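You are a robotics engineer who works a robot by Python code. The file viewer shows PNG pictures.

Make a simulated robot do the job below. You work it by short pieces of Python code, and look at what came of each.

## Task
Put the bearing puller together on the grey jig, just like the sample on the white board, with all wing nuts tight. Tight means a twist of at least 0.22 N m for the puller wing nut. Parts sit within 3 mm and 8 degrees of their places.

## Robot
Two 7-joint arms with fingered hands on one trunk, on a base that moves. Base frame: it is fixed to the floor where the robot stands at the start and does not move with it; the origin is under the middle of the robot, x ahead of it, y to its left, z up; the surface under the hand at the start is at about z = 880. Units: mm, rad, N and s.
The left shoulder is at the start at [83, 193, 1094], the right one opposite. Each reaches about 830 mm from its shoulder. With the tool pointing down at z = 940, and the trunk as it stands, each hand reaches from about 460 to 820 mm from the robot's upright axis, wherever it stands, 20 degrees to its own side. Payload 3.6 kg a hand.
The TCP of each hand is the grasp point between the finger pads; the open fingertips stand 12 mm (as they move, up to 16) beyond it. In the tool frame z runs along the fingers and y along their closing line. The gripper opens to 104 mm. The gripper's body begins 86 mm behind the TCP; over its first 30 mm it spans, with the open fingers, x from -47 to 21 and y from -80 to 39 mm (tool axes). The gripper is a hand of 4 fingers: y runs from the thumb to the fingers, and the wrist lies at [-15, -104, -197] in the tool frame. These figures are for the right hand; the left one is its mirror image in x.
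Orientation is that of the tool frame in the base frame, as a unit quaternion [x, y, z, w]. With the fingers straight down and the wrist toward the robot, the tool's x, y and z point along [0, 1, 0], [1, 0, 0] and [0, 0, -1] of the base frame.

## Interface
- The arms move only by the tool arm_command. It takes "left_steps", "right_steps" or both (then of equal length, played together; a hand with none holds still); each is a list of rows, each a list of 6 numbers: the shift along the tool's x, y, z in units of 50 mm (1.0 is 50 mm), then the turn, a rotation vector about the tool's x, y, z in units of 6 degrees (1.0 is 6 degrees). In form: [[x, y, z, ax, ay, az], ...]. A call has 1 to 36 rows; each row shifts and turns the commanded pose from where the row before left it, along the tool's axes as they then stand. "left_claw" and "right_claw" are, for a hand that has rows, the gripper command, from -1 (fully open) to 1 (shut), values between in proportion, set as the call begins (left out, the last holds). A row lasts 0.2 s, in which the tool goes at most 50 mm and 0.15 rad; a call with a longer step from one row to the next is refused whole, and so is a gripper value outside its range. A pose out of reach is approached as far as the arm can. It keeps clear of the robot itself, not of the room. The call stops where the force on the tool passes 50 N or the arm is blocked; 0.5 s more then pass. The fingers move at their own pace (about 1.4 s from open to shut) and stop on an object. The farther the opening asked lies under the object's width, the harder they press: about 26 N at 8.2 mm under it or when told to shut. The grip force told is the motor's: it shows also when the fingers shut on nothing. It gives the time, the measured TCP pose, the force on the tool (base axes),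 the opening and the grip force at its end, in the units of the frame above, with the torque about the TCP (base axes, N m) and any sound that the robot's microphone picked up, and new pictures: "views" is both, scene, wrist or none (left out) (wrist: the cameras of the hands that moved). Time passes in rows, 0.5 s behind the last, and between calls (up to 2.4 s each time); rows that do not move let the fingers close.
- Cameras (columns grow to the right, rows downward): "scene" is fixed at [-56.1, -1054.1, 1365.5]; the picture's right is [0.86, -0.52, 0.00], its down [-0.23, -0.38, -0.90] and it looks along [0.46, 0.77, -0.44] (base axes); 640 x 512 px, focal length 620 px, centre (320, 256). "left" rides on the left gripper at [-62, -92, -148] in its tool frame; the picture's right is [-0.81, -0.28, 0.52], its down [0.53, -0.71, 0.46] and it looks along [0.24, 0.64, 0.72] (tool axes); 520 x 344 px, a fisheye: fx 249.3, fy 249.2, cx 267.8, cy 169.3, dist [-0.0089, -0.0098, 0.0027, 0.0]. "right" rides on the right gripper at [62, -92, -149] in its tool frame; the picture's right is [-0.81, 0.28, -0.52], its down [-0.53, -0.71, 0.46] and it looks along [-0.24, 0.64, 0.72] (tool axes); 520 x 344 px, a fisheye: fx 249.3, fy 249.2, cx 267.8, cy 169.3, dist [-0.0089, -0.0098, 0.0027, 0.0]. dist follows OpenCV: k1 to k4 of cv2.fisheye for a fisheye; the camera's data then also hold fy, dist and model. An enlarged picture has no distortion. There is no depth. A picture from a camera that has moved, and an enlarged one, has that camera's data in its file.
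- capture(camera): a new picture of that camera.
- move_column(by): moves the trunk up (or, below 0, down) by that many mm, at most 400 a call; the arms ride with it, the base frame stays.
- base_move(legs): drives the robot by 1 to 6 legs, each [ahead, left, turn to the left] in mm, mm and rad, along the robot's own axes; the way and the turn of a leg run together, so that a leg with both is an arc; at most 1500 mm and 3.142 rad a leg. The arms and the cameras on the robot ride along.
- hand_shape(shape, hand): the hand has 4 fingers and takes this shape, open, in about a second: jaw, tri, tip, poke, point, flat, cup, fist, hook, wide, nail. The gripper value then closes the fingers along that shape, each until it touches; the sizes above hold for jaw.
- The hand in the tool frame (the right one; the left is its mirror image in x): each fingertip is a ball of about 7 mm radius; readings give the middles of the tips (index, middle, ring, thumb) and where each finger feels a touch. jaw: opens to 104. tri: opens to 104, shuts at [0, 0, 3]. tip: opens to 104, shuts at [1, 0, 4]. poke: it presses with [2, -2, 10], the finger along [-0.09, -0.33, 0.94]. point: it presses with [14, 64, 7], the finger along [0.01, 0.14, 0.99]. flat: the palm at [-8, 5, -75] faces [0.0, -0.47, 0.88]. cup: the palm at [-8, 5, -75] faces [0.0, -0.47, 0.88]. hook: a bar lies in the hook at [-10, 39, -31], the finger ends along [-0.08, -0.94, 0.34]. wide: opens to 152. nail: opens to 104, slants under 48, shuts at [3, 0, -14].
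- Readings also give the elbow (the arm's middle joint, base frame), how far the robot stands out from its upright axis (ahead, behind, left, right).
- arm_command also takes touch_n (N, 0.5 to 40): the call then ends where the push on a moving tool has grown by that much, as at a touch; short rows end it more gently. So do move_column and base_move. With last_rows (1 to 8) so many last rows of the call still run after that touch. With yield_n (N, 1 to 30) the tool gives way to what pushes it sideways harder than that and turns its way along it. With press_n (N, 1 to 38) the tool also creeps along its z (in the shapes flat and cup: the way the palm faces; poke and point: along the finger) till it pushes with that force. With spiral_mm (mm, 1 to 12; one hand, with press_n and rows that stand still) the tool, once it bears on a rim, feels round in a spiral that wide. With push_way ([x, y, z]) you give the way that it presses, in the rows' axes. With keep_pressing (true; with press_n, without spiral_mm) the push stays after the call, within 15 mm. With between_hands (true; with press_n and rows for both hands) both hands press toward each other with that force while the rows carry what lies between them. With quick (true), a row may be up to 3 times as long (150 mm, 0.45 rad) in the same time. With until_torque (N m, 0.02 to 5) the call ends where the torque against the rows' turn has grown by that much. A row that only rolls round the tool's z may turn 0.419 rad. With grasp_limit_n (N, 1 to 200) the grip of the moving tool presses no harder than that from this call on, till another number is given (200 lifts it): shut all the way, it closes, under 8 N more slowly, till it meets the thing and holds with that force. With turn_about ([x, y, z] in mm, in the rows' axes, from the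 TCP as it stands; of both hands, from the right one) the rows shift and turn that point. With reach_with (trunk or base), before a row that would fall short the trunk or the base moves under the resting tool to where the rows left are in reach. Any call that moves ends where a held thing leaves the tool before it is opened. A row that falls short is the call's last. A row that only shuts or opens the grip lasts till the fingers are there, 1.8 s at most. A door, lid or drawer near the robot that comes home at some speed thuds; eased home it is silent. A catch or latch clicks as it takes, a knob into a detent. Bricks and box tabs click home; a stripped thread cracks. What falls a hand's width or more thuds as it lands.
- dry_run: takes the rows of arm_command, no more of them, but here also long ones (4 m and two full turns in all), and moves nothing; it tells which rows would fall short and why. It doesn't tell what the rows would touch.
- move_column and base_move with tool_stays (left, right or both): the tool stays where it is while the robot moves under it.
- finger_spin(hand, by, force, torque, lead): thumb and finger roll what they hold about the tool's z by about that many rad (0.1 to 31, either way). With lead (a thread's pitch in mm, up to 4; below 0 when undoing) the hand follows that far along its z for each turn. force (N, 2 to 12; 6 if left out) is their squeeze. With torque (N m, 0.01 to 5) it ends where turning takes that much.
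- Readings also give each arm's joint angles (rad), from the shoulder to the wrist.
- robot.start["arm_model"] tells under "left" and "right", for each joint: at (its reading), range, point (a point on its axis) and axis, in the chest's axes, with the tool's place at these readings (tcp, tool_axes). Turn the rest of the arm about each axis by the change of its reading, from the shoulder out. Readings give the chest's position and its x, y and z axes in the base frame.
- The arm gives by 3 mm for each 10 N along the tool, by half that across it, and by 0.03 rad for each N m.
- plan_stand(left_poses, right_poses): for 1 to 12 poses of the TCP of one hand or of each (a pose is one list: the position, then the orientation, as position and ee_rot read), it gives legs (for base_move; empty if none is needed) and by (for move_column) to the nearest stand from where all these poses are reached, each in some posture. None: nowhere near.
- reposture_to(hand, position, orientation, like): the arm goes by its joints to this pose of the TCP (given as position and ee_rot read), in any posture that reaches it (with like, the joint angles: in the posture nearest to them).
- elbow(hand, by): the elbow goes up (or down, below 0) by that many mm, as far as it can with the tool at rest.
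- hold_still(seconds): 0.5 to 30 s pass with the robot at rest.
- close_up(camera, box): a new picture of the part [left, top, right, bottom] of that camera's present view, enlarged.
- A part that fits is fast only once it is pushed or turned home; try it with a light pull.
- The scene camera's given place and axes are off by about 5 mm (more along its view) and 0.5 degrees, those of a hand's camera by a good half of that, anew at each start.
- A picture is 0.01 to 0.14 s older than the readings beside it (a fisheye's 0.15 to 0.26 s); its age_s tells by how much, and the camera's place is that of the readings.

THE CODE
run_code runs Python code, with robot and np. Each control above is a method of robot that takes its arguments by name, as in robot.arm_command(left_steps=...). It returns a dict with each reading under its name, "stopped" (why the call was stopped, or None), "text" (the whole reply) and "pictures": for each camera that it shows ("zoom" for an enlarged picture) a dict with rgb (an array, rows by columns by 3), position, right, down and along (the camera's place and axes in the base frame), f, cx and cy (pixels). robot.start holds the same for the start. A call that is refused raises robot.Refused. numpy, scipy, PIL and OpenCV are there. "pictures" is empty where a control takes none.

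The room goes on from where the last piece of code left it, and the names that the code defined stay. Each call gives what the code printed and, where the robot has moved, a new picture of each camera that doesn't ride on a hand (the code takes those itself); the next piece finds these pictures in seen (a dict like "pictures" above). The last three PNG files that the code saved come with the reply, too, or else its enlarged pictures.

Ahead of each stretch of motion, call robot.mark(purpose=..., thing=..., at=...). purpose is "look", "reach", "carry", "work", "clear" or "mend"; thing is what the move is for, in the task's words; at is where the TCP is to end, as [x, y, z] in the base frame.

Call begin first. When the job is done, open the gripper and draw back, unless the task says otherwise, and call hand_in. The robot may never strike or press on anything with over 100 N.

Request:
begin()

```text
The code runs in /workdir/runs/start0.
t: 0.0
left_position: [535.4, 66.9, 1082.6]
left_ee_rot: [0.707, 0.707, 0.0, 0.0]
left_force: [-0.6, 0.3, 0.2]
left_ft_torque: [0.04, 0.0, -0.02]
left_opening: 103.6
left_finger_force: 0.1
left_shape: jaw
left_fingertips: [[-5.9, 58.1, 3.7], [10.8, 58.6, 4.2], [27.9, 59.5, -0.1], [-0.4, -59.5, 2.3]]
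left_joint angles: [2.236, 0.515, -1.059, 1.852, -1.993, 1.883, -1.998]
left_elbow: [367.9, 324.8, 1133.2]
right_position: [370.4, -342.6, 1114.8]
right_ee_rot: [0.707, 0.707, 0.0, 0.0]
right_force: [0.5, 0.0, -0.4]
right_ft_torque: [0.0, 0.01, 0.01]
right_opening: 103.7
right_finger_force: 0.0
right_shape: jaw
right_fingertips: [[5.8, 57.5, 3.1], [-10.9, 58.4, 4.1], [-28.0, 58.9, 0.1], [-0.2, -60.1, 2.4]]
right_joint angles: [1.213, 2.248, -0.187, 2.185, 2.077, -1.061, 0.417]
right_elbow: [-6.9, -439.0, 1266.1]
trunk travel left (down, up): [-325.0, 211.0]
robot x, y, heading: [0.3, -5.8, 0.001]
stands out: [610.0, 279.0, 396.0, 515.0]
chest position: [66.0, 0.6, 1105.4]
chest axes: [[0.8388, 0.0, -0.5444], [0.0, 1.0, 0.0], [0.5444, 0.0, 0.8388]]
at 0 s; pictures: scene
```

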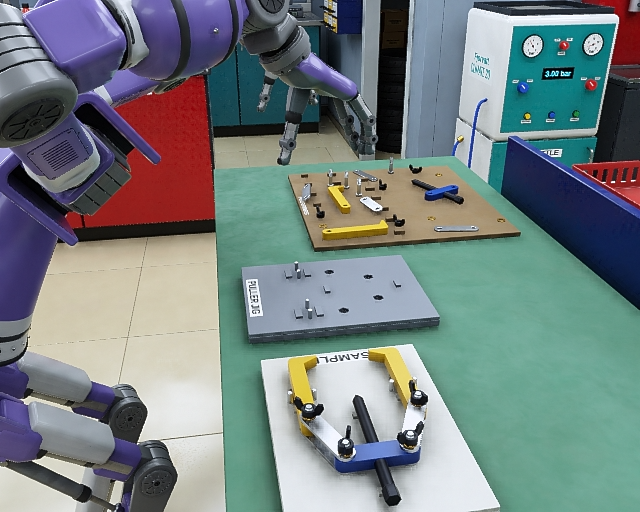

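```python
from PIL import Image
import json
print(robot.start.keys())
print(robot.start['arm_model'])
def save(p,name,scale=1):
    im=Image.fromarray(p['rgb'])
    if scale!=1: im=im.resize((int(im.width*scale),int(im.height*scale)),Image.LANCZOS)
    im.save(name)
r=robot.close_up(camera='scene',box=[250,330,470,512])
zs=r['pictures']['zoom']; print({k:v for k,v in zs.items() if k!='rgb'}, zs['rgb'].shape)
save(zs,'a.png')
r=robot.close_up(camera='scene',box=[230,240,450,350])
zj=r['pictures']['zoom'];save(zj,'b.png')
r=robot.close_up(camera='scene',box=[280,140,520,260])
zp=r['pictures']['zoom'];save(zp,'c.png')
```

```text
dict_keys(['stopped', 'text', 't', 'left_position', 'left_ee_rot', 'left_force', 'left_ft_torque', 'left_opening', 'left_finger_force', 'left_shape', 'left_fingertips', 'left_joint angles', 'left_elbow', 'right_position', 'right_ee_rot', 'right_force', 'right_ft_torque', 'right_opening', 'right_finger_force', 'right_shape', 'right_fingertips', 'right_joint angles', 'right_elbow', 'trunk travel left (down, up)', 'robot x, y, heading', 'stands out', 'chest position', 'chest axes', 'pictures', 'arm_model'])
{'left': {'at': [2.23507, 0.51505, -1.05976, 1.85092, -1.99334, 1.88373, -1.9984], 'range': [[-1.15192, 2.96706], [-0.40143, 2.56563], [-2.56563, 2.56563], [0.03491, 2.51327], [-2.86234, 2.86234], [-2.00713, 2.00713], [-3.00197, 3.00197]], 'point': [[20.0, 124.6, 0.0], [20.0, 192.6, 0.0], [84.1, 238.7, 50.2], [234.8, 324.2, 186.3], [240.1, 252.1, 250.5], [210.0, 82.5, 343.8], [261.6, 82.5, 325.0]], 'axis': [[0.0, -1.0, 0.0], [-0.6165, 0.0, 0.7873], [-0.6852, -0.4926, -0.5365], [0.7274, -0.4256, -0.5382], [0.1541, 0.8657, -0.4763], [0.3115, 0.4149, 0.8549], [-0.9396, 0.0001, 0.3424]], 'slides': [False, False, False, False, False, False, False], 'tcp':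 [404.9, 67.5, 235.2], 'tool_axes': [[0.0001, 1.0, -0.0001], [0.8389, 0.0, 0.5443], [0.5443, -0.0002, -0.8389]]}, 'right': {'at': [1.21265, 2.24868, -0.18605, 2.1848, 2.07781, -1.06203, 0.41748], 'range': [[-1.15192, 2.96706], [-0.40143, 2.56563], [-2.56563, 2.56563], [0.03491, 2.51327], [-2.86234, 2.86234], [-2.00713, 2.00713], [-3.00197, 3.00197]], 'point': [[20.0, -124.6, 0.0], [20.0, -192.6, 0.0], [-35.0, -265.5, 20.6], [-149.3, -439.0, 93.9], [-87.9, -426.9, 167.7], [55.1, -357.6, 282.1], [106.8, -357.6, 263.3]], 'axis': [[0.0, -1.0, 0.0], [-0.3505, 0.0, -0.9366], [-0.5874, -0.7789, 0.2198], [-0.652, 0.6164, 0.4415], [0.7302, 0.3539, 0.5844], [0.1383, -0.9142, 0.3809], [0.94, 0.0001, -0.3411]], 'slides': [False, False, False, False, False, False, False], 'tcp': [250.2, -342.5, 173.7], 'tool_axes': [[0.0, 1.0, 0.0002], [0.8381, -0.0001, 0.5455], [0.5455, 0.0002, -0.8381]]}}
{'position': array([  -56.1, -1054.1,  1365.5]), 'right': array([ 0.857 , -0.5154,  0.    ]), 'down': array([-0.2276, -0.3785, -0.8972]), 'along': array([ 0.4624,  0.7689, -0.4416]), 'f': 1743.0, 'cx': 207.5, 'cy': -208.2, 'age_s': 0.098} (512, 640, 3)
at 0 s; pictures: a.png, b.png, c.png
```

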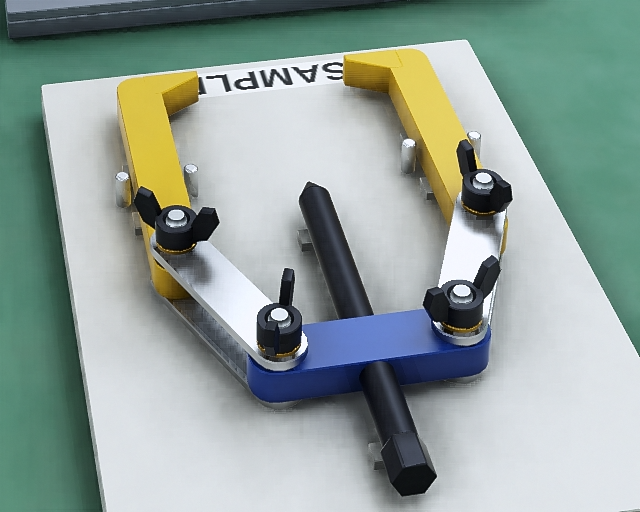

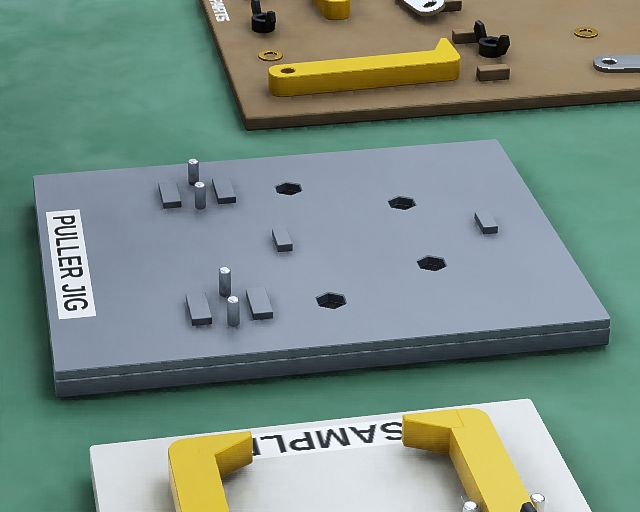

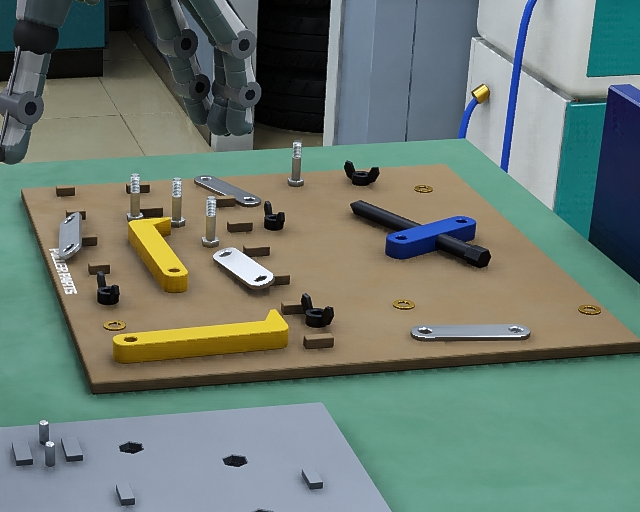

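```python
r=robot.capture(camera='left'); pl=r['pictures']['left']; save(pl,'a.png',2)
print({k:v for k,v in pl.items() if k!='rgb'})
r=robot.capture(camera='right'); pr=r['pictures']['right']; save(pr,'b.png',2)
print({k:v for k,v in pr.items() if k!='rgb'})
```

```text
{'position': array([ 440. ,    5.2, 1230.9]), 'right': array([-0.2754, -0.8102, -0.5175]), 'down': array([-0.7126,  0.5333, -0.4557]), 'along': array([ 0.6452,  0.2433, -0.7243]), 'f': 249.3, 'cx': 267.8, 'cy': 169.3, 'fy': 249.2, 'dist': array([-0.0089, -0.0098,  0.0027,  0.    ]), 'model': 'fisheye', 'age_s': 0.191}
{'position': array([ 276.8, -281. , 1263.4]), 'right': array([ 0.2746, -0.811 ,  0.5165]), 'down': array([-0.7134, -0.532 , -0.4562]), 'along': array([ 0.6448, -0.2432, -0.7246]), 'f': 249.3, 'cx': 267.8, 'cy': 169.3, 'fy': 249.2, 'dist': array([-0.0089, -0.0098,  0.0027,  0.    ]), 'model': 'fisheye', 'age_s': 0.213}
at 0 s; pictures: a.png, b.png
```

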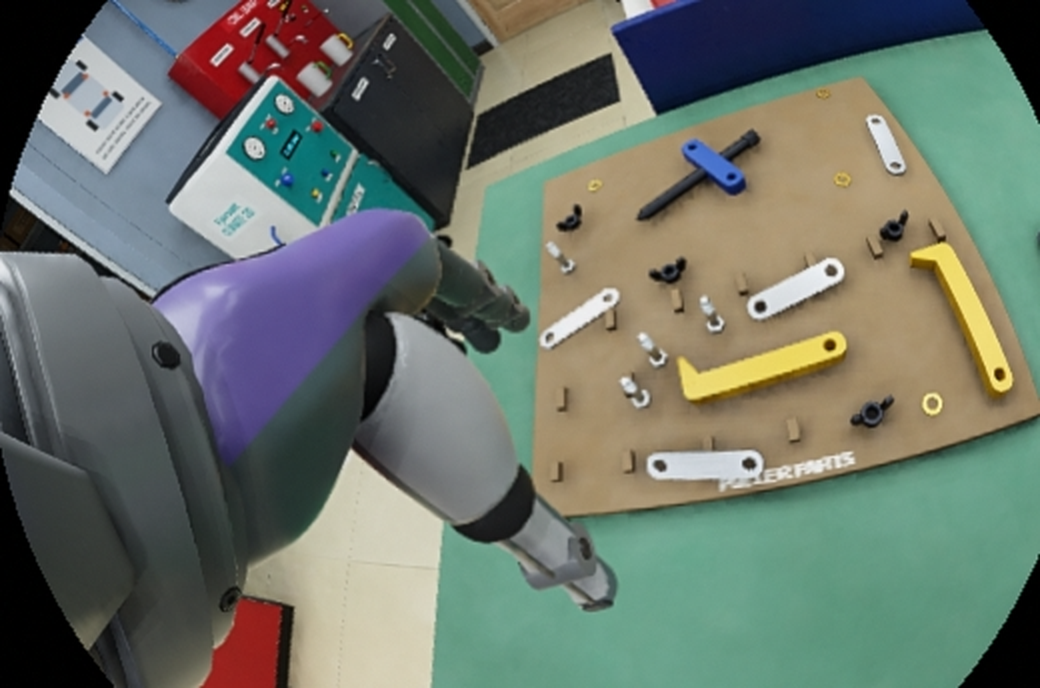

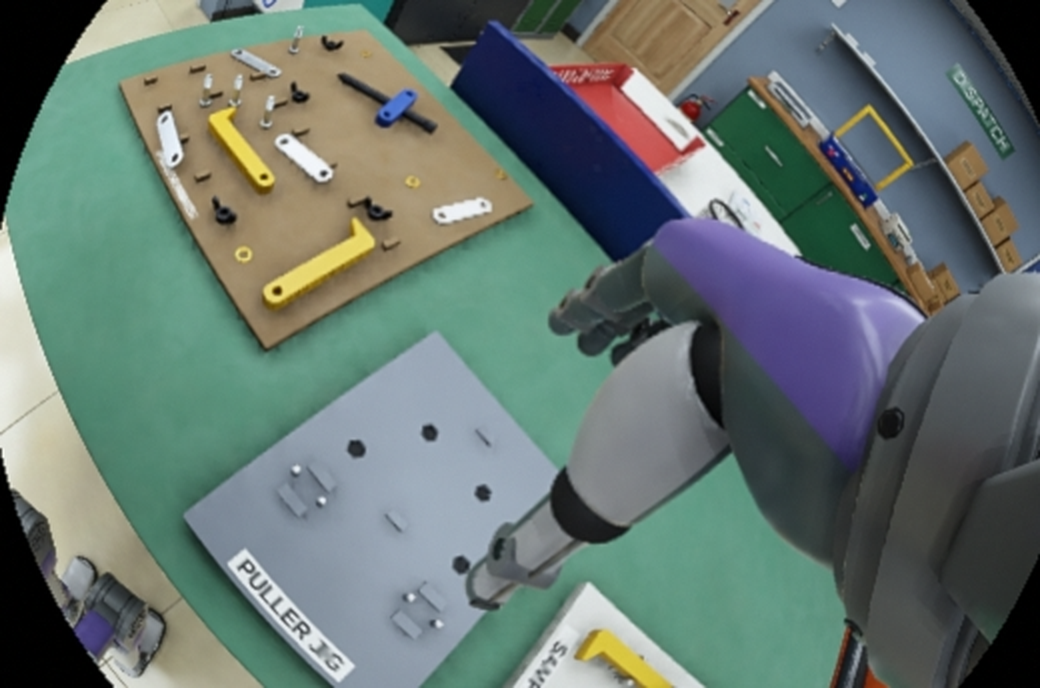

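```python
Z={}
def zoom(cam,box,name=None,key=None):
    r=robot.close_up(camera=cam,box=list(box)); p=r['pictures']['zoom']
    if name: save(p,name)
    if key: Z[key]=p
    return p
zoom('scene',[275,375,365,447],'a.png','s1')
zoom('scene',[370,372,450,436],'b.png','s2')
zoom('scene',[320,415,430,503],'c.png','s3')
```

```text
at 0 s; pictures: a.png, b.png, c.png
```

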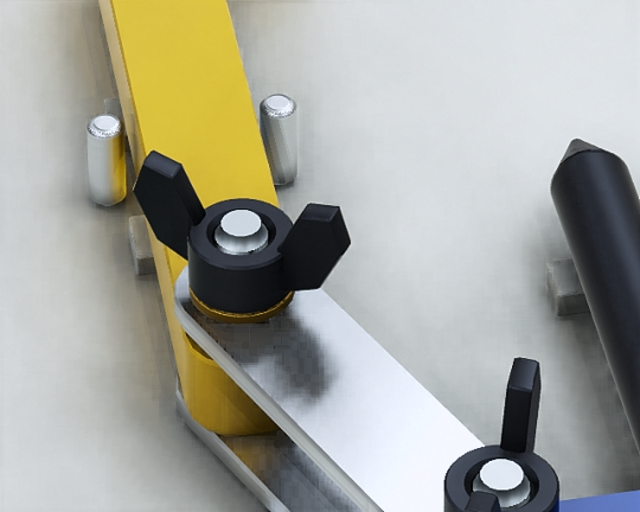

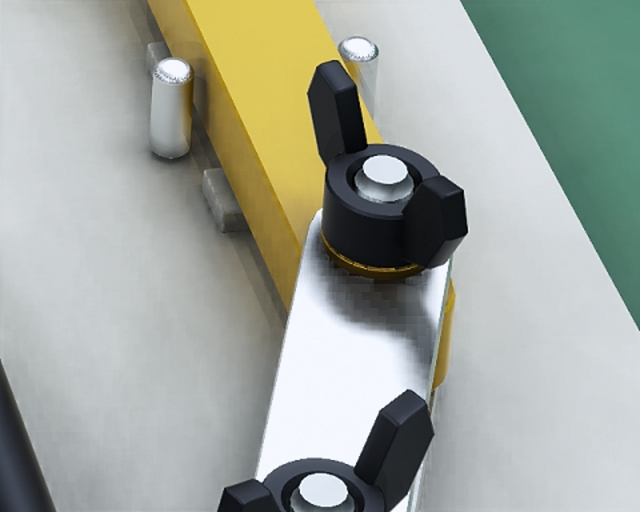

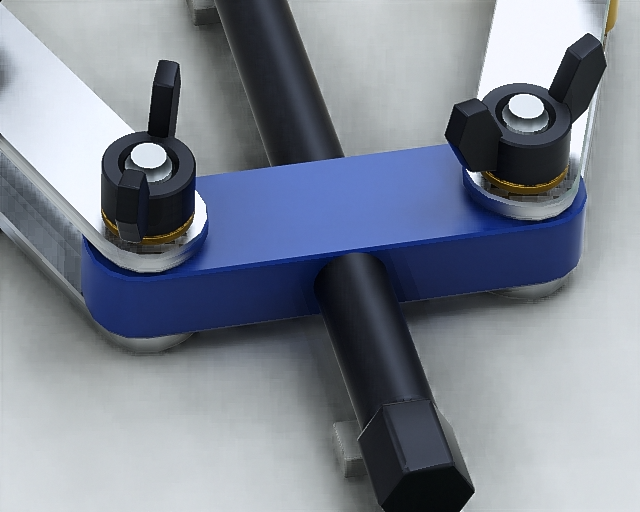

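```python
p=zoom('left',[255,110,365,200],'a.png','l1'); print({k:v for k,v in p.items() if k!='rgb'},p['rgb'].shape)
p=zoom('left',[300,160,440,260],'b.png','l2')
p=zoom('left',[405,90,520,220],'c.png','l3')
```

```text
{'position': array([ 440. ,    5.2, 1230.9]), 'right': array([-0.2754, -0.8102, -0.5175]), 'down': array([-0.7126,  0.5333, -0.4557]), 'along': array([ 0.6452,  0.2433, -0.7243]), 'f': 1099.5, 'cx': 57.6, 'cy': 329.3, 'age_s': 0.191} (520, 520, 3)
at 0 s; pictures: a.png, b.png, c.png
```

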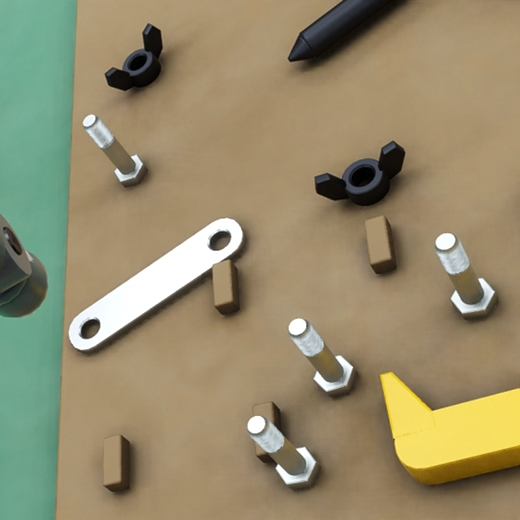

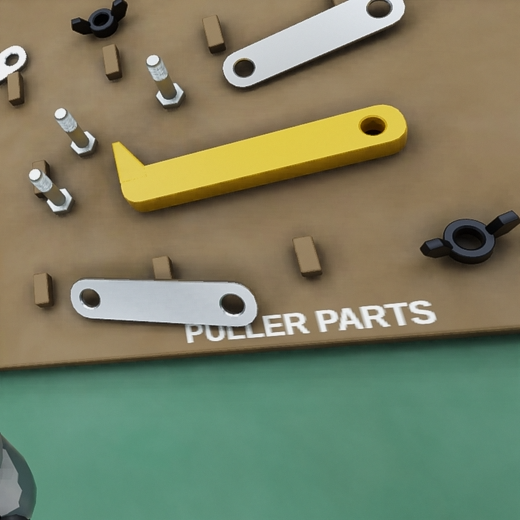

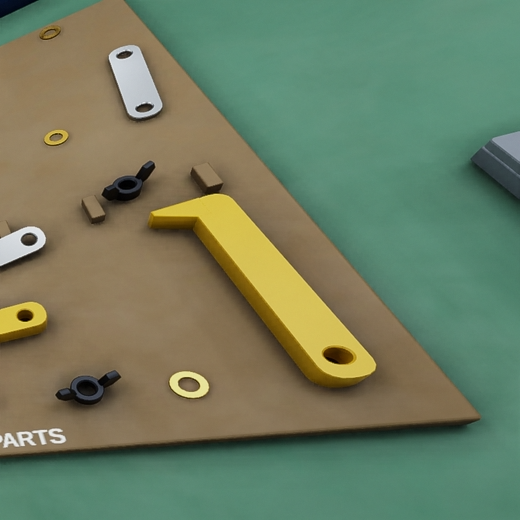

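```python
p=zoom('scene',[290,155,400,225],'a.png','p1')
p=zoom('scene',[380,150,490,220],'b.png','p2')
p=zoom('scene',[305,195,415,255],'c.png','p3')
```

```text
at 0 s; pictures: a.png, b.png, c.png
```

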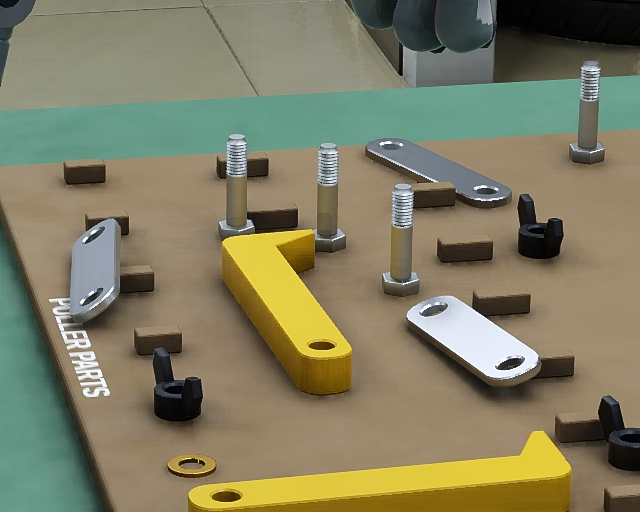

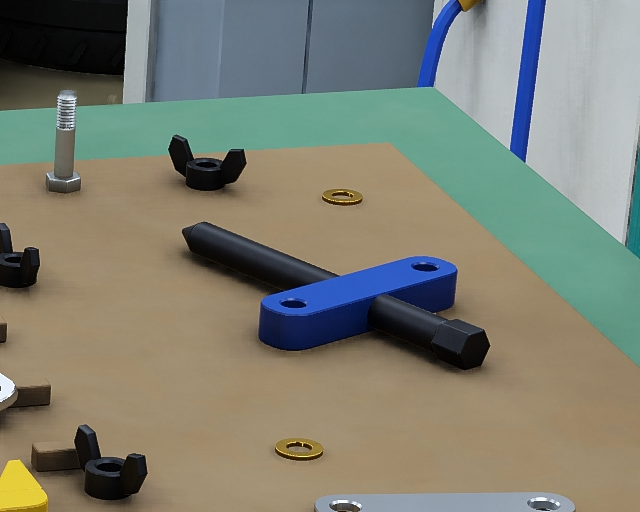

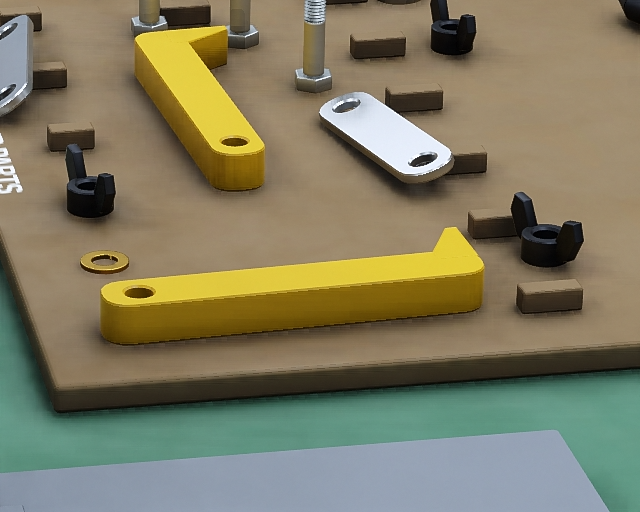

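```python
import cv2
from scipy.spatial.transform import Rotation as Rot
from scipy.optimize import least_squares
def camR(p):
    R=np.array([p['right'],p['down'],p['along']],float).T
    U,S,Vt=np.linalg.svd(R); return U@Vt
def ray(p,u,v):
    x=(u-p['cx'])/p['f']; y=(v-p['cy'])/p.get('fy',p['f'])
    if p.get('model')=='fisheye':
        td=np.hypot(x,y); k=p['dist']; th=td
        for i in range(10): th=td/(1+k[0]*th**2+k[1]*th**4+k[2]*th**6+k[3]*th**8)
        d=np.array([x/td*np.sin(th),y/td*np.sin(th),np.cos(th)])
    else: d=np.array([x,y,1.]); d/=np.linalg.norm(d)
    return camR(p)@d
def proj(p,P):
    P=np.asarray(P,float); c=(P-p['position'])@camR(p)
    if p.get('model')=='fisheye':
        rr=np.hypot(c[...,0],c[...,1]); th=np.arctan2(rr,c[...,2]); k=p['dist']
        td=th*(1+k[0]*th**2+k[1]*th**4+k[2]*th**6+k[3]*th**8)
        return np.stack([p['cx']+p['f']*td*c[...,0]/rr,p['cy']+p['fy']*td*c[...,1]/rr],-1)
    return np.stack([p['cx']+p['f']*c[...,0]/c[...,2],p['cy']+p.get('fy',p['f'])*c[...,1]/c[...,2]],-1)
def onz(p,u,v,z):
    d=ray(p,u,v); o=np.array(p['position'],float); return o+d*(z-o[2])/d[2]
def tri(obs):
    A=np.zeros((3,3));b=np.zeros(3)
    for p,u,v in obs:
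        d=ray(p,u,v);M=np.eye(3)-np.outer(d,d);A+=M;b+=M@p['position']
    X=np.linalg.solve(A,b)
    return X,[float(np.linalg.norm(np.cross(X-p['position'],ray(p,u,v)))) for p,u,v in obs]
np.set_printoptions(precision=2,suppress=True,linewidth=160)
p=zoom('right',[165,195,265,295],'a.png','r1')
p=zoom('right',[130,220,240,330],'b.png','r2')
p=zoom('scene',[280,255,410,330],'c.png','j1')
print(tri([(Z['l1'],91,121),(Z['p1'],590,63)]))
print(tri([(Z['l3'],189,384),(Z['p1'],191,464)]))
print(tri([(Z['l3'],56,136),(Z['p2'],299,447)]))
print(tri([(Z['l3'],339,355),(Z['p3'],139,292)]))
```

```text
(array([802.66,  58.61, 931.16]), [5.783669698506649, 5.783669698506913])
(array([ 503.45, -125.44,  894.37]), [4.749981859413126, 4.749981859413124])
(array([ 706.  , -203.61,  893.13]), [4.864147886062685, 4.8641478860626925])
(array([ 485.45, -176.44,  906.48]), [4.685728507467218, 4.685728507467112])
at 0 s; pictures: a.png, b.png, c.png
```

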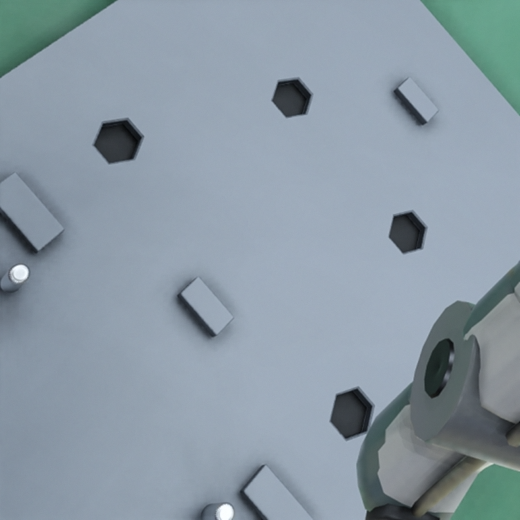

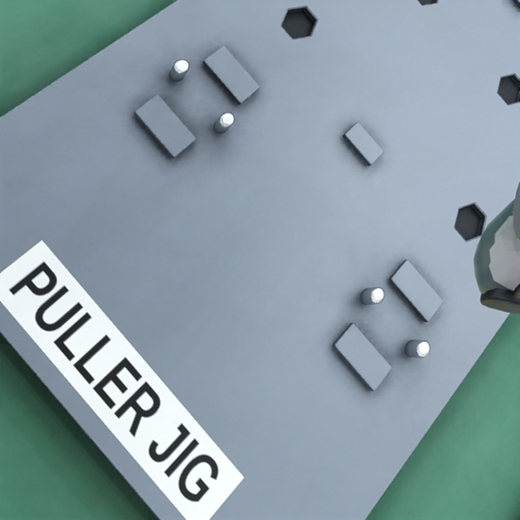

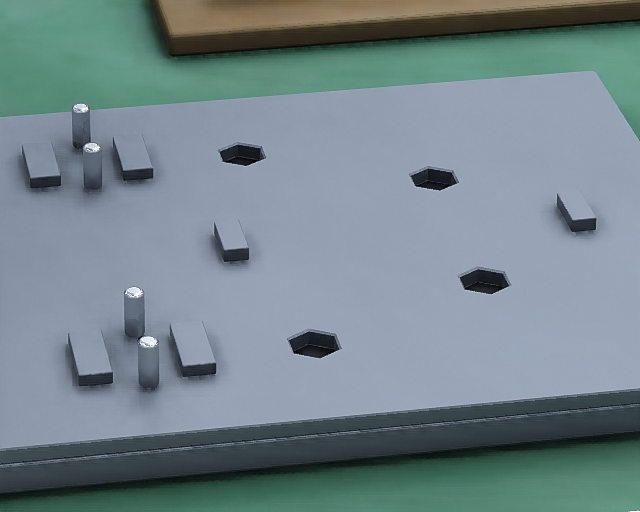

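```python
p=zoom('right',[55,10,165,100],'a.png','r3')
p=zoom('right',[95,90,205,180],'b.png','r4')
p=zoom('right',[155,10,270,120],'c.png','r5')
```

```text
at 0 s; pictures: a.png, b.png, c.png
```

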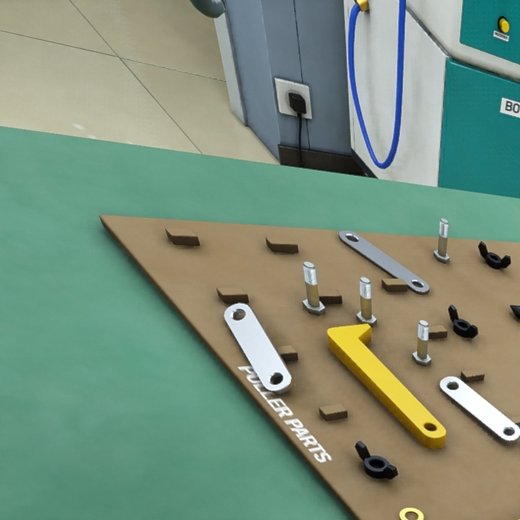

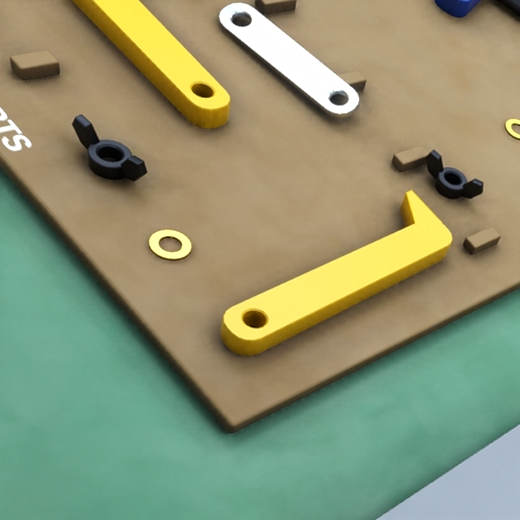

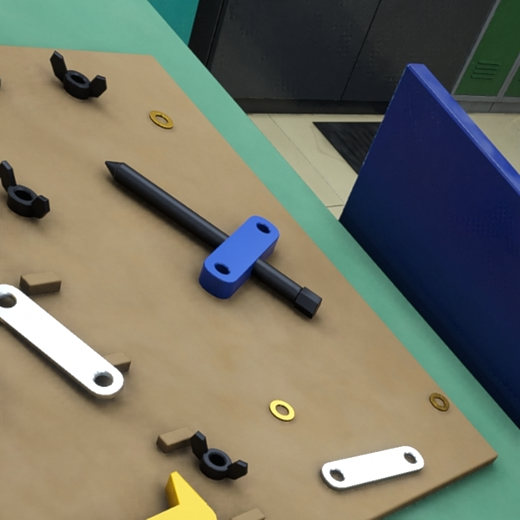

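```python
p=zoom('left',[280,45,400,130],'a.png','l4')
p=zoom('left',[385,30,475,120],'b.png','l5')
p=zoom('scene',[410,195,525,250],'c.png','p4')
```

```text
at 0 s; pictures: a.png, b.png, c.png
```

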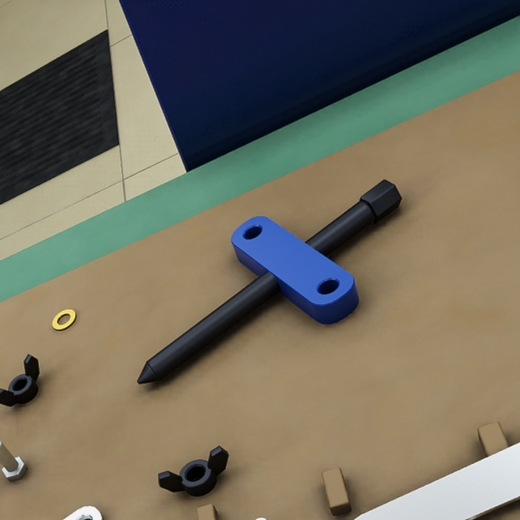

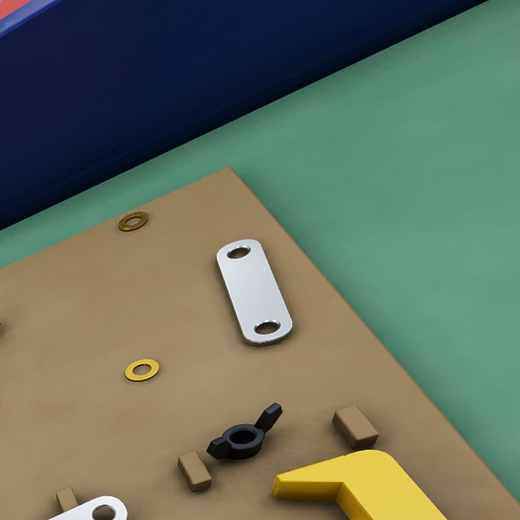

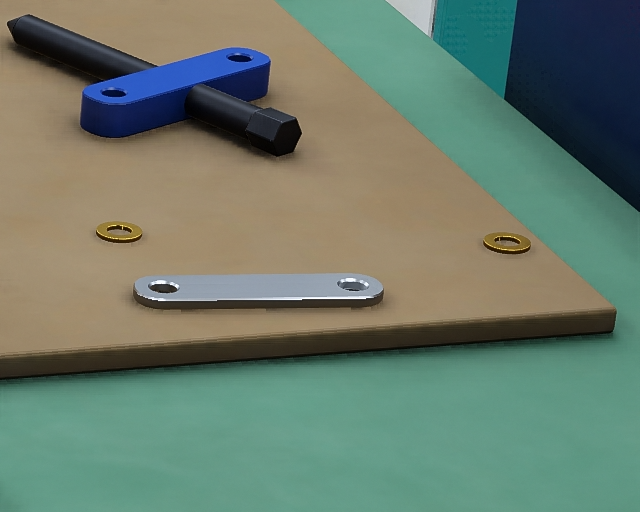

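```python
OBS={
'B1':[('l1',91,121),('p1',590,63),('r3',444,221)],
'B2':[('l1',446,241),('p1',402,186),('r3',423,322)],
'B3':[('l1',297,326),('p1',328,145),('r3',365,280)],
'B4':[('l1',256,425),('p1',236,137),('r3',308,264)],
'W1':[('l3',189,384),('p1',191,464),('p3',104,260),('r4',170,244)],
'W2':[('l5',142,369),('p4',119,230),('p2',299,447),('r5',282,410)],
'W3':[('l5',133,221),('p4',507,241),('r5',439,402)],
'W4':[('l4',64,319),('p2',342,196),('r5',161,119)],
'JA':[('l3',339,355),('p3',139,292),('r4',254,319)],
'JB':[('l2',372,126),('p1',321,345),('p3',234,141),('r4',203,90),('r3',430,427)],
'C1':[('l4',328,287),('p2',293,303),('p4',113,92),('r5',222,269)],
'C2':[('l4',252,232),('p2',425,267),('p4',239,58),('r5',263,228)],
'LAa':[('l5',266,327),('p4',163,287),('r5',336,474)],
'LAb':[('l5',238,252),('p4',352,284),('r5',410,458)],
'LBa':[('l2',244,68),('p1',433,308),('r4',241,18)],
'LBb':[('l2',378,8),('p1',510,363),('r4',339,97)],
'LCa':[('l2',89,297),('p1',93,235),('r3',238,314)],
'LCb':[('l2',232,304),('p1',91,297),('r3',276,378)],
'LDa':[('l1',90,328),('p1',391,146),('r3',351,238)],
'LDb':[('l1',220,240),('p1',485,190),('r3',418,285)],
'H1':[('r1',118,140),('j1',242,153),('r2',299,22)],
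'H2':[('r1',292,97),('j1',434,178)],
'H3':[('r1',408,231),('j1',484,280)],
'H4':[('r1',352,412),('j1',314,343)],
'P1':[('r2',181,66),('j1',81,107)],
'P2':[('r2',227,119),('j1',92,147)],
'P3':[('r2',376,295),('j1',134,291)],
'P4':[('r2',422,348),('j1',148,341)],
}
CAM={k:{'l':'left','r':'right'}.get(k[0],'scene') for k in Z}
CAL={c:np.zeros(6) for c in ['scene','left','right']}
def fix(p,cam,cal=None):
    c=(cal or CAL)[cam]; R=camR(p); q=dict(p)
    q['position']=np.array(p['position'],float)+R@c[:3]
    R2=R@Rot.from_rotvec(c[3:]*1e-3).as_matrix()
    q['right'],q['down'],q['along']=R2.T
    return q
GROUPS=[['B1','B2','B3','B4'],['W1','W2','W3','W4'],['H1','H2','H3','H4'],['P1','P2','P3','P4'],['JA','JB'],['C1','C2'],['LAa','LAb']]
def bundle(OBS,extra=None,verbose=True):
    names=list(OBS); cams=['scene','left','right']
    X0=np.concatenate([CAL[c] for c in cams]+[tri([(fix(Z[k],CAM[k]),u,v) for k,u,v in OBS[n]])[0] for n in names])
    keys={k for n in names for k,u,v in OBS[n]}
    def res(x):
        cal={c:x[6*i:6*i+6] for i,c in enumerate(cams)}
        F={k:fix(Z[k],CAM[k],cal) for k in keys}
        P={n:x[18+3*i:21+3*i] for i,n in enumerate(names)}
        out=[]
        for n in names:
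            for k,u,v in OBS[n]: out+=list((proj(F[k],P[n])-[u,v])/1.2)
        for g in GROUPS:
            zs=np.array([P[n][2] for n in g if n in P]); 
            if len(zs)>1: out+=list((zs-zs.mean())/0.15)
        out+=list(cal['scene']/[5,5,8,8.7,8.7,8.7])
        for c in cams[1:]: out+=list(cal[c]/[2.5,2.5,3.5,5,5,5])
        if extra: out+=list(extra(P,cal))
        return np.array(out)
    s=least_squares(res,X0,loss='soft_l1')
    x=s.x; cov=np.linalg.inv(s.jac.T@s.jac); sd=np.sqrt(np.diag(cov))
    for i,c in enumerate(cams):
        CAL[c]=x[6*i:6*i+6]
        if verbose: print(c,CAL[c],sd[6*i:6*i+6])
    P={n:x[18+3*i:21+3*i] for i,n in enumerate(names)}
    if verbose:
        for i,n in enumerate(names): print(n,P[n],sd[18+3*i:21+3*i],[round(float(np.linalg.norm(proj(fix(Z[k],CAM[k]),P[n])-[u,v])),1) for k,u,v in OBS[n]])
    return P
PT=bundle(OBS)
d=lambda a,b:np.linalg.norm(PT[a]-PT[b])
print([round(d(a,b),2) for a,b in [('LAa','LAb'),('LBa','LBb'),('LCa','LCb'),('LDa','LDb'),('H1','H2'),('H3','H4'),('C1','C2'),('H2','H3'),('H1','H4'),('P1','P2'),('P3','P4')]])
```

```text
scene [ 0.8  -0.35 -1.06 -3.77 -5.79  1.85] [3.44 3.18 6.56 1.72 2.99 2.  ]
left [ 0.31 -1.36  0.56  4.2   1.32 -0.88] [2.23 2.3  2.67 3.14 3.5  2.75]
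right [-1.43  0.4  -1.54  2.67  2.12 -1.62] [2.23 1.95 2.45 2.71 3.03 2.63]
B1 [797.43  56.97 931.1 ] [4.39 3.15 3.17] [0.1, 0.3, 0.2]
B2 [650.88 -26.37 931.11] [3.39 2.57 3.16] [0.5, 0.2, 0.9]
B3 [653.23  26.57 931.09] [3.46 2.78 3.16] [0.3, 0.3, 0.5]
B4 [629.07  53.41 931.07] [3.35 2.86 3.17] [0.1, 0.8, 0.4]
W1 [ 501.53 -125.88  892.27] [2.66 2.23 3.27] [0.3, 0.2, 0.3, 0.4]
W2 [ 702.9  -203.51  892.27] [3.59 2.44 3.28] [0.1, 0.1, 0.2, 0.2]
W3 [ 812.03 -281.21  892.24] [4.26 2.72 3.28] [0.5, 0.3, 0.8]
W4 [885.31 -11.97 892.26] [4.87 3.1  3.29] [0.4, 0.3, 0.4]
JA [ 483.42 -177.03  904.62] [2.59 2.15 3.2 ] [0.3, 0.6, 0.6]
JB [577.9  -85.84 904.6 ] [2.99 2.35 3.21] [0.7, 0.2, 0.3, 0.7, 0.4]
C1 [ 767.62 -121.28  904.66] [3.99 2.59 3.26] [0.5, 0.3, 0.5, 0.6]
C2 [ 833.92 -117.11  904.64] [4.42 2.73 3.26] [0.5, 0.2, 0.6, 0.2]
LAa [ 680.12 -253.27  894.62] [3.46 2.45 3.27] [0.3, 0.5, 0.5]
LAb [ 735.71 -285.14  894.65] [3.78 2.59 3.27] [0.3, 0.5, 0.7]
LBa [640.19 -63.19 898.06] [3.33 2.5  3.3 ] [0.7, 0.2, 0.3]
LBb [ 629.07 -126.02  901.  ] [3.22 2.36 3.25] [0.4, 0.2, 0.8]
LCa [571.86  62.34 899.81] [3.15 2.9  3.37] [0.8, 0.5, 0.2]
LCb [539.16   6.55 899.74] [2.91 2.59 3.32] [0.1, 0.2, 0.5]
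LDa [733.31 102.66 894.69] [4.15 3.35 3.46] [0.2, 0.4, 1.1]
LDb [734.55  38.15 894.84] [4.01 3.   3.4 ] [0.3, 0.4, 1.1]
H1 [ 408.25 -300.83  897.86] [2.35 2.21 3.2 ] [0.2, 0.5, 0.2]
H2 [ 452.5  -347.38  897.84] [2.47 2.37 3.2 ] [0.1, 0.1]
H3 [ 428.39 -408.98  897.85] [2.43 2.55 3.2 ] [0.5, 0.4]
H4 [ 364.42 -412.97  897.84] [2.32 2.54 3.2 ] [0.5, 0.5]
P1 [ 365.7  -269.18  912.27] [2.29 2.16 3.14] [0.3, 0.5]
P2 [ 355.42 -295.43  912.26] [2.28 2.2  3.14] [0.3, 0.3]
P3 [ 321.77 -381.08  912.26] [2.27 2.41 3.14] [0.5, 0.4]
P4 [ 311.57 -407.22  912.23] [2.28 2.51 3.14] [0.3, 0.5]
[np.float64(64.08), np.float64(63.87), np.float64(64.66), np.float64(64.52), np.float64(64.23), np.float64(64.09), np.float64(66.43), np.float64(66.15), np.float64(120.4), np.float64(28.19), np.float64(28.06)]
at 0 s; pictures: none, as the robot has not moved
```

```python
from PIL import ImageDraw
def ortho(p,c,z,half=(40,40),s=8,grid=10,name=None,pts=None):
    # image: up = +x, left = +y
    H,W=int(2*half[0]*s),int(2*half[1]*s)
    ii,jj=np.mgrid[0:H,0:W]
    P=np.stack([c[0]+half[0]-ii/s,c[1]+half[1]-jj/s,np.full(ii.shape,float(z))],-1)
    uv=proj(p,P).astype(np.float32)
    im=cv2.remap(np.ascontiguousarray(p['rgb']),uv[...,0],uv[...,1],cv2.INTER_CUBIC)
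    I=Image.fromarray(im); D=ImageDraw.Draw(I,'RGBA')
    if grid:
        for x in np.arange(np.ceil((c[0]-half[0])/grid)*grid,c[0]+half[0],grid):
            i=(c[0]+half[0]-x)*s; D.line([(0,i),(W,i)],fill=(255,0,0,60)); D.text((2,i),'%d'%x,fill=(255,0,0,255))
        for y in np.arange(np.ceil((c[1]-half[1])/grid)*grid,c[1]+half[1],grid):
            j=(c[1]+half[1]-y)*s; D.line([(j,0),(j,H)],fill=(255,0,0,60)); D.text((j,2),'%d'%y,fill=(255,0,0,255))
    for q in (pts or []):
        i=(c[0]+half[0]-q[0])*s; j=(c[1]+half[1]-q[1])*s
        D.line([(j-4,i),(j+4,i)],fill=(0,255,255,255)); D.line([(j,i-4),(j,i+4)],fill=(0,255,255,255))
        if len(q)>3: D.ellipse([j-q[3]*s,i-q[3]*s,j+q[3]*s,i+q[3]*s],outline=(0,255,255,200))
    if name: I.save(name)
    return I
def F(k): return fix(Z[k],CAM[k])
def zoomat(cam,P,rad,key=None,base=None):
    # enlarged picture round the world point P
    if base is None: base=robot.capture(camera=cam)['pictures'][cam]
    b=fix(base,cam); uv=proj(b,P); dist=np.linalg.norm(np.array(P)-b['position'])
    h=max(rad*b['f']/dist,8); Hh,Ww=b['rgb'].shape[:2]
    box=[max(0,uv[0]-h),max(0,uv[1]-h),min(Ww,uv[0]+h),min(Hh,uv[1]+h)]
    p=robot.close_up(camera=cam,box=[int(round(t)) for t in box])['pictures']['zoom']
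    if key: Z[key]=p; CAM[key]=cam
    return fix(p,cam)
def tile(ims,name,cols=2):
    w=max(i.width for i in ims);h=max(i.height for i in ims);rows=(len(ims)+cols-1)//cols
    T=Image.new('RGB',(w*cols,h*rows))
    for n,i in enumerate(ims): T.paste(i,((n%cols)*w,(n//cols)*h))
    T.save(name)
ims=[]
for h in ['H1','H2','H3','H4']:
    p=zoomat('right',PT[h],25,base=pr); ims.append(ortho(p,PT[h],PT[h][2],(14,14),16,5))
tile(ims,'a.png')
ims=[]
for h in ['B1','B2','B3','B4']:
    q=PT[h].copy(); q[2]=896
    p=zoomat('left',q+[0,0,10],30,base=pl); ims.append(ortho(p,q,896,(14,14),16,5,pts=[q]))
tile(ims,'b.png')
p=zoom('scene',[250,330,470,512],None,'s0'); CAM['s0']='scene'
ortho(F('s0'),(245,-590),910,(130,130),4,20,'c.png')
```

```text
at 0 s; pictures: a.png, b.png, c.png
```

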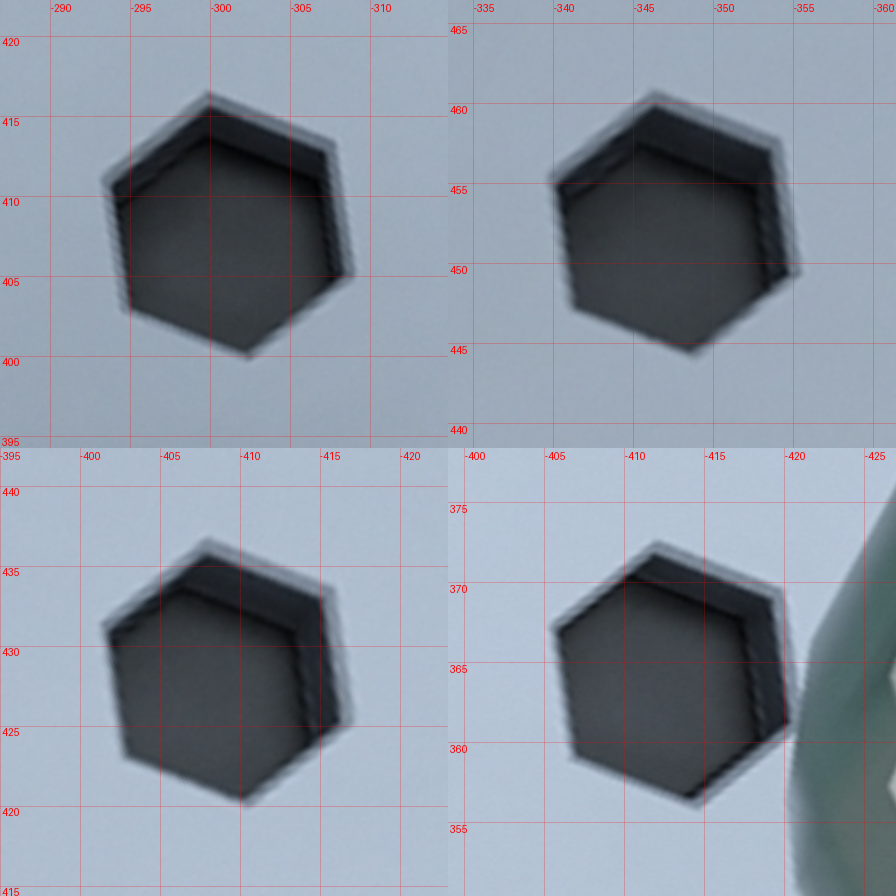

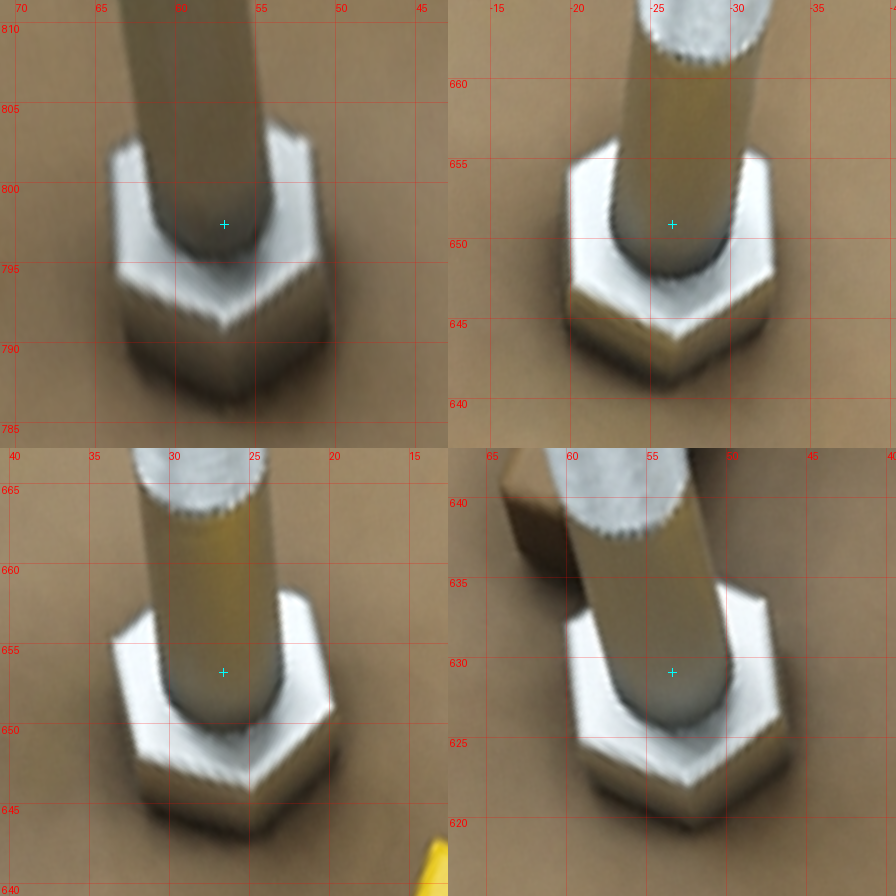

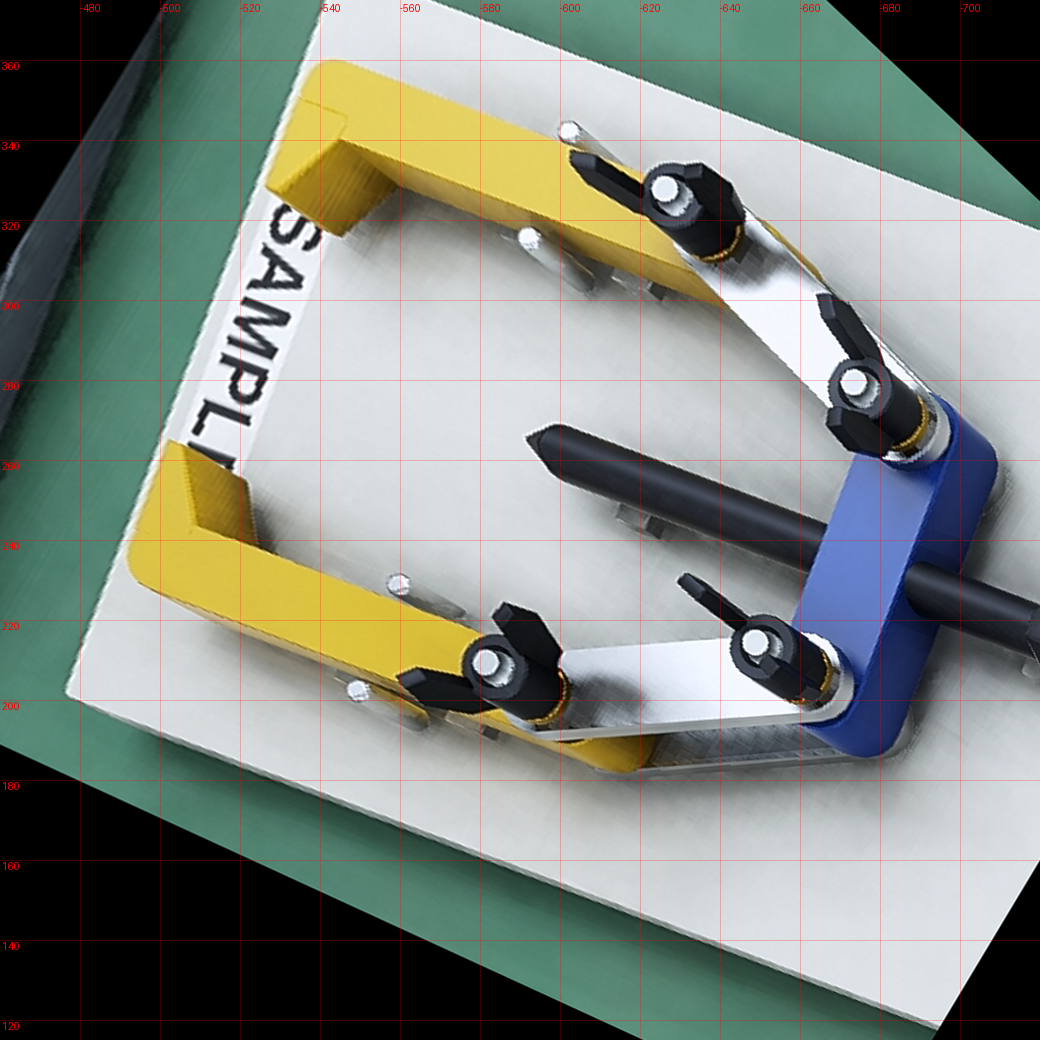

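```python
sc=robot.start['pictures']['scene']; scf=fix(sc,'scene')
print('table edge',onz(scf,215,170,880),onz(scf,219,330,880),onz(scf,225,510,880),'far',onz(scf,455,157,880))
print('blue wall',onz(scf,503,197,880),onz(scf,639,312,880))
p=zoom('left',[262,30,520,270],None,'l0'); CAM['l0']='left'
ortho(F('l0'),(690,-90),895,(250,250),2.2,50,'a.png')
ortho(fix(pr,'right'),(450,-250),895,(300,300),1.8,50,'b.png')
ortho(scf,(200,-250),0,(400,500),1,100,'c.png')
```

```text
table edge [465.46 327.65 880.  ] [ 199.04 -342.1   880.  ] [  82.1  -639.96  880.  ] far [1037.21  100.57  880.  ]
blue wall [ 930.74 -172.07  880.  ] [ 752.69 -620.    880.  ]
at 0 s; pictures: a.png, b.png, c.png
```

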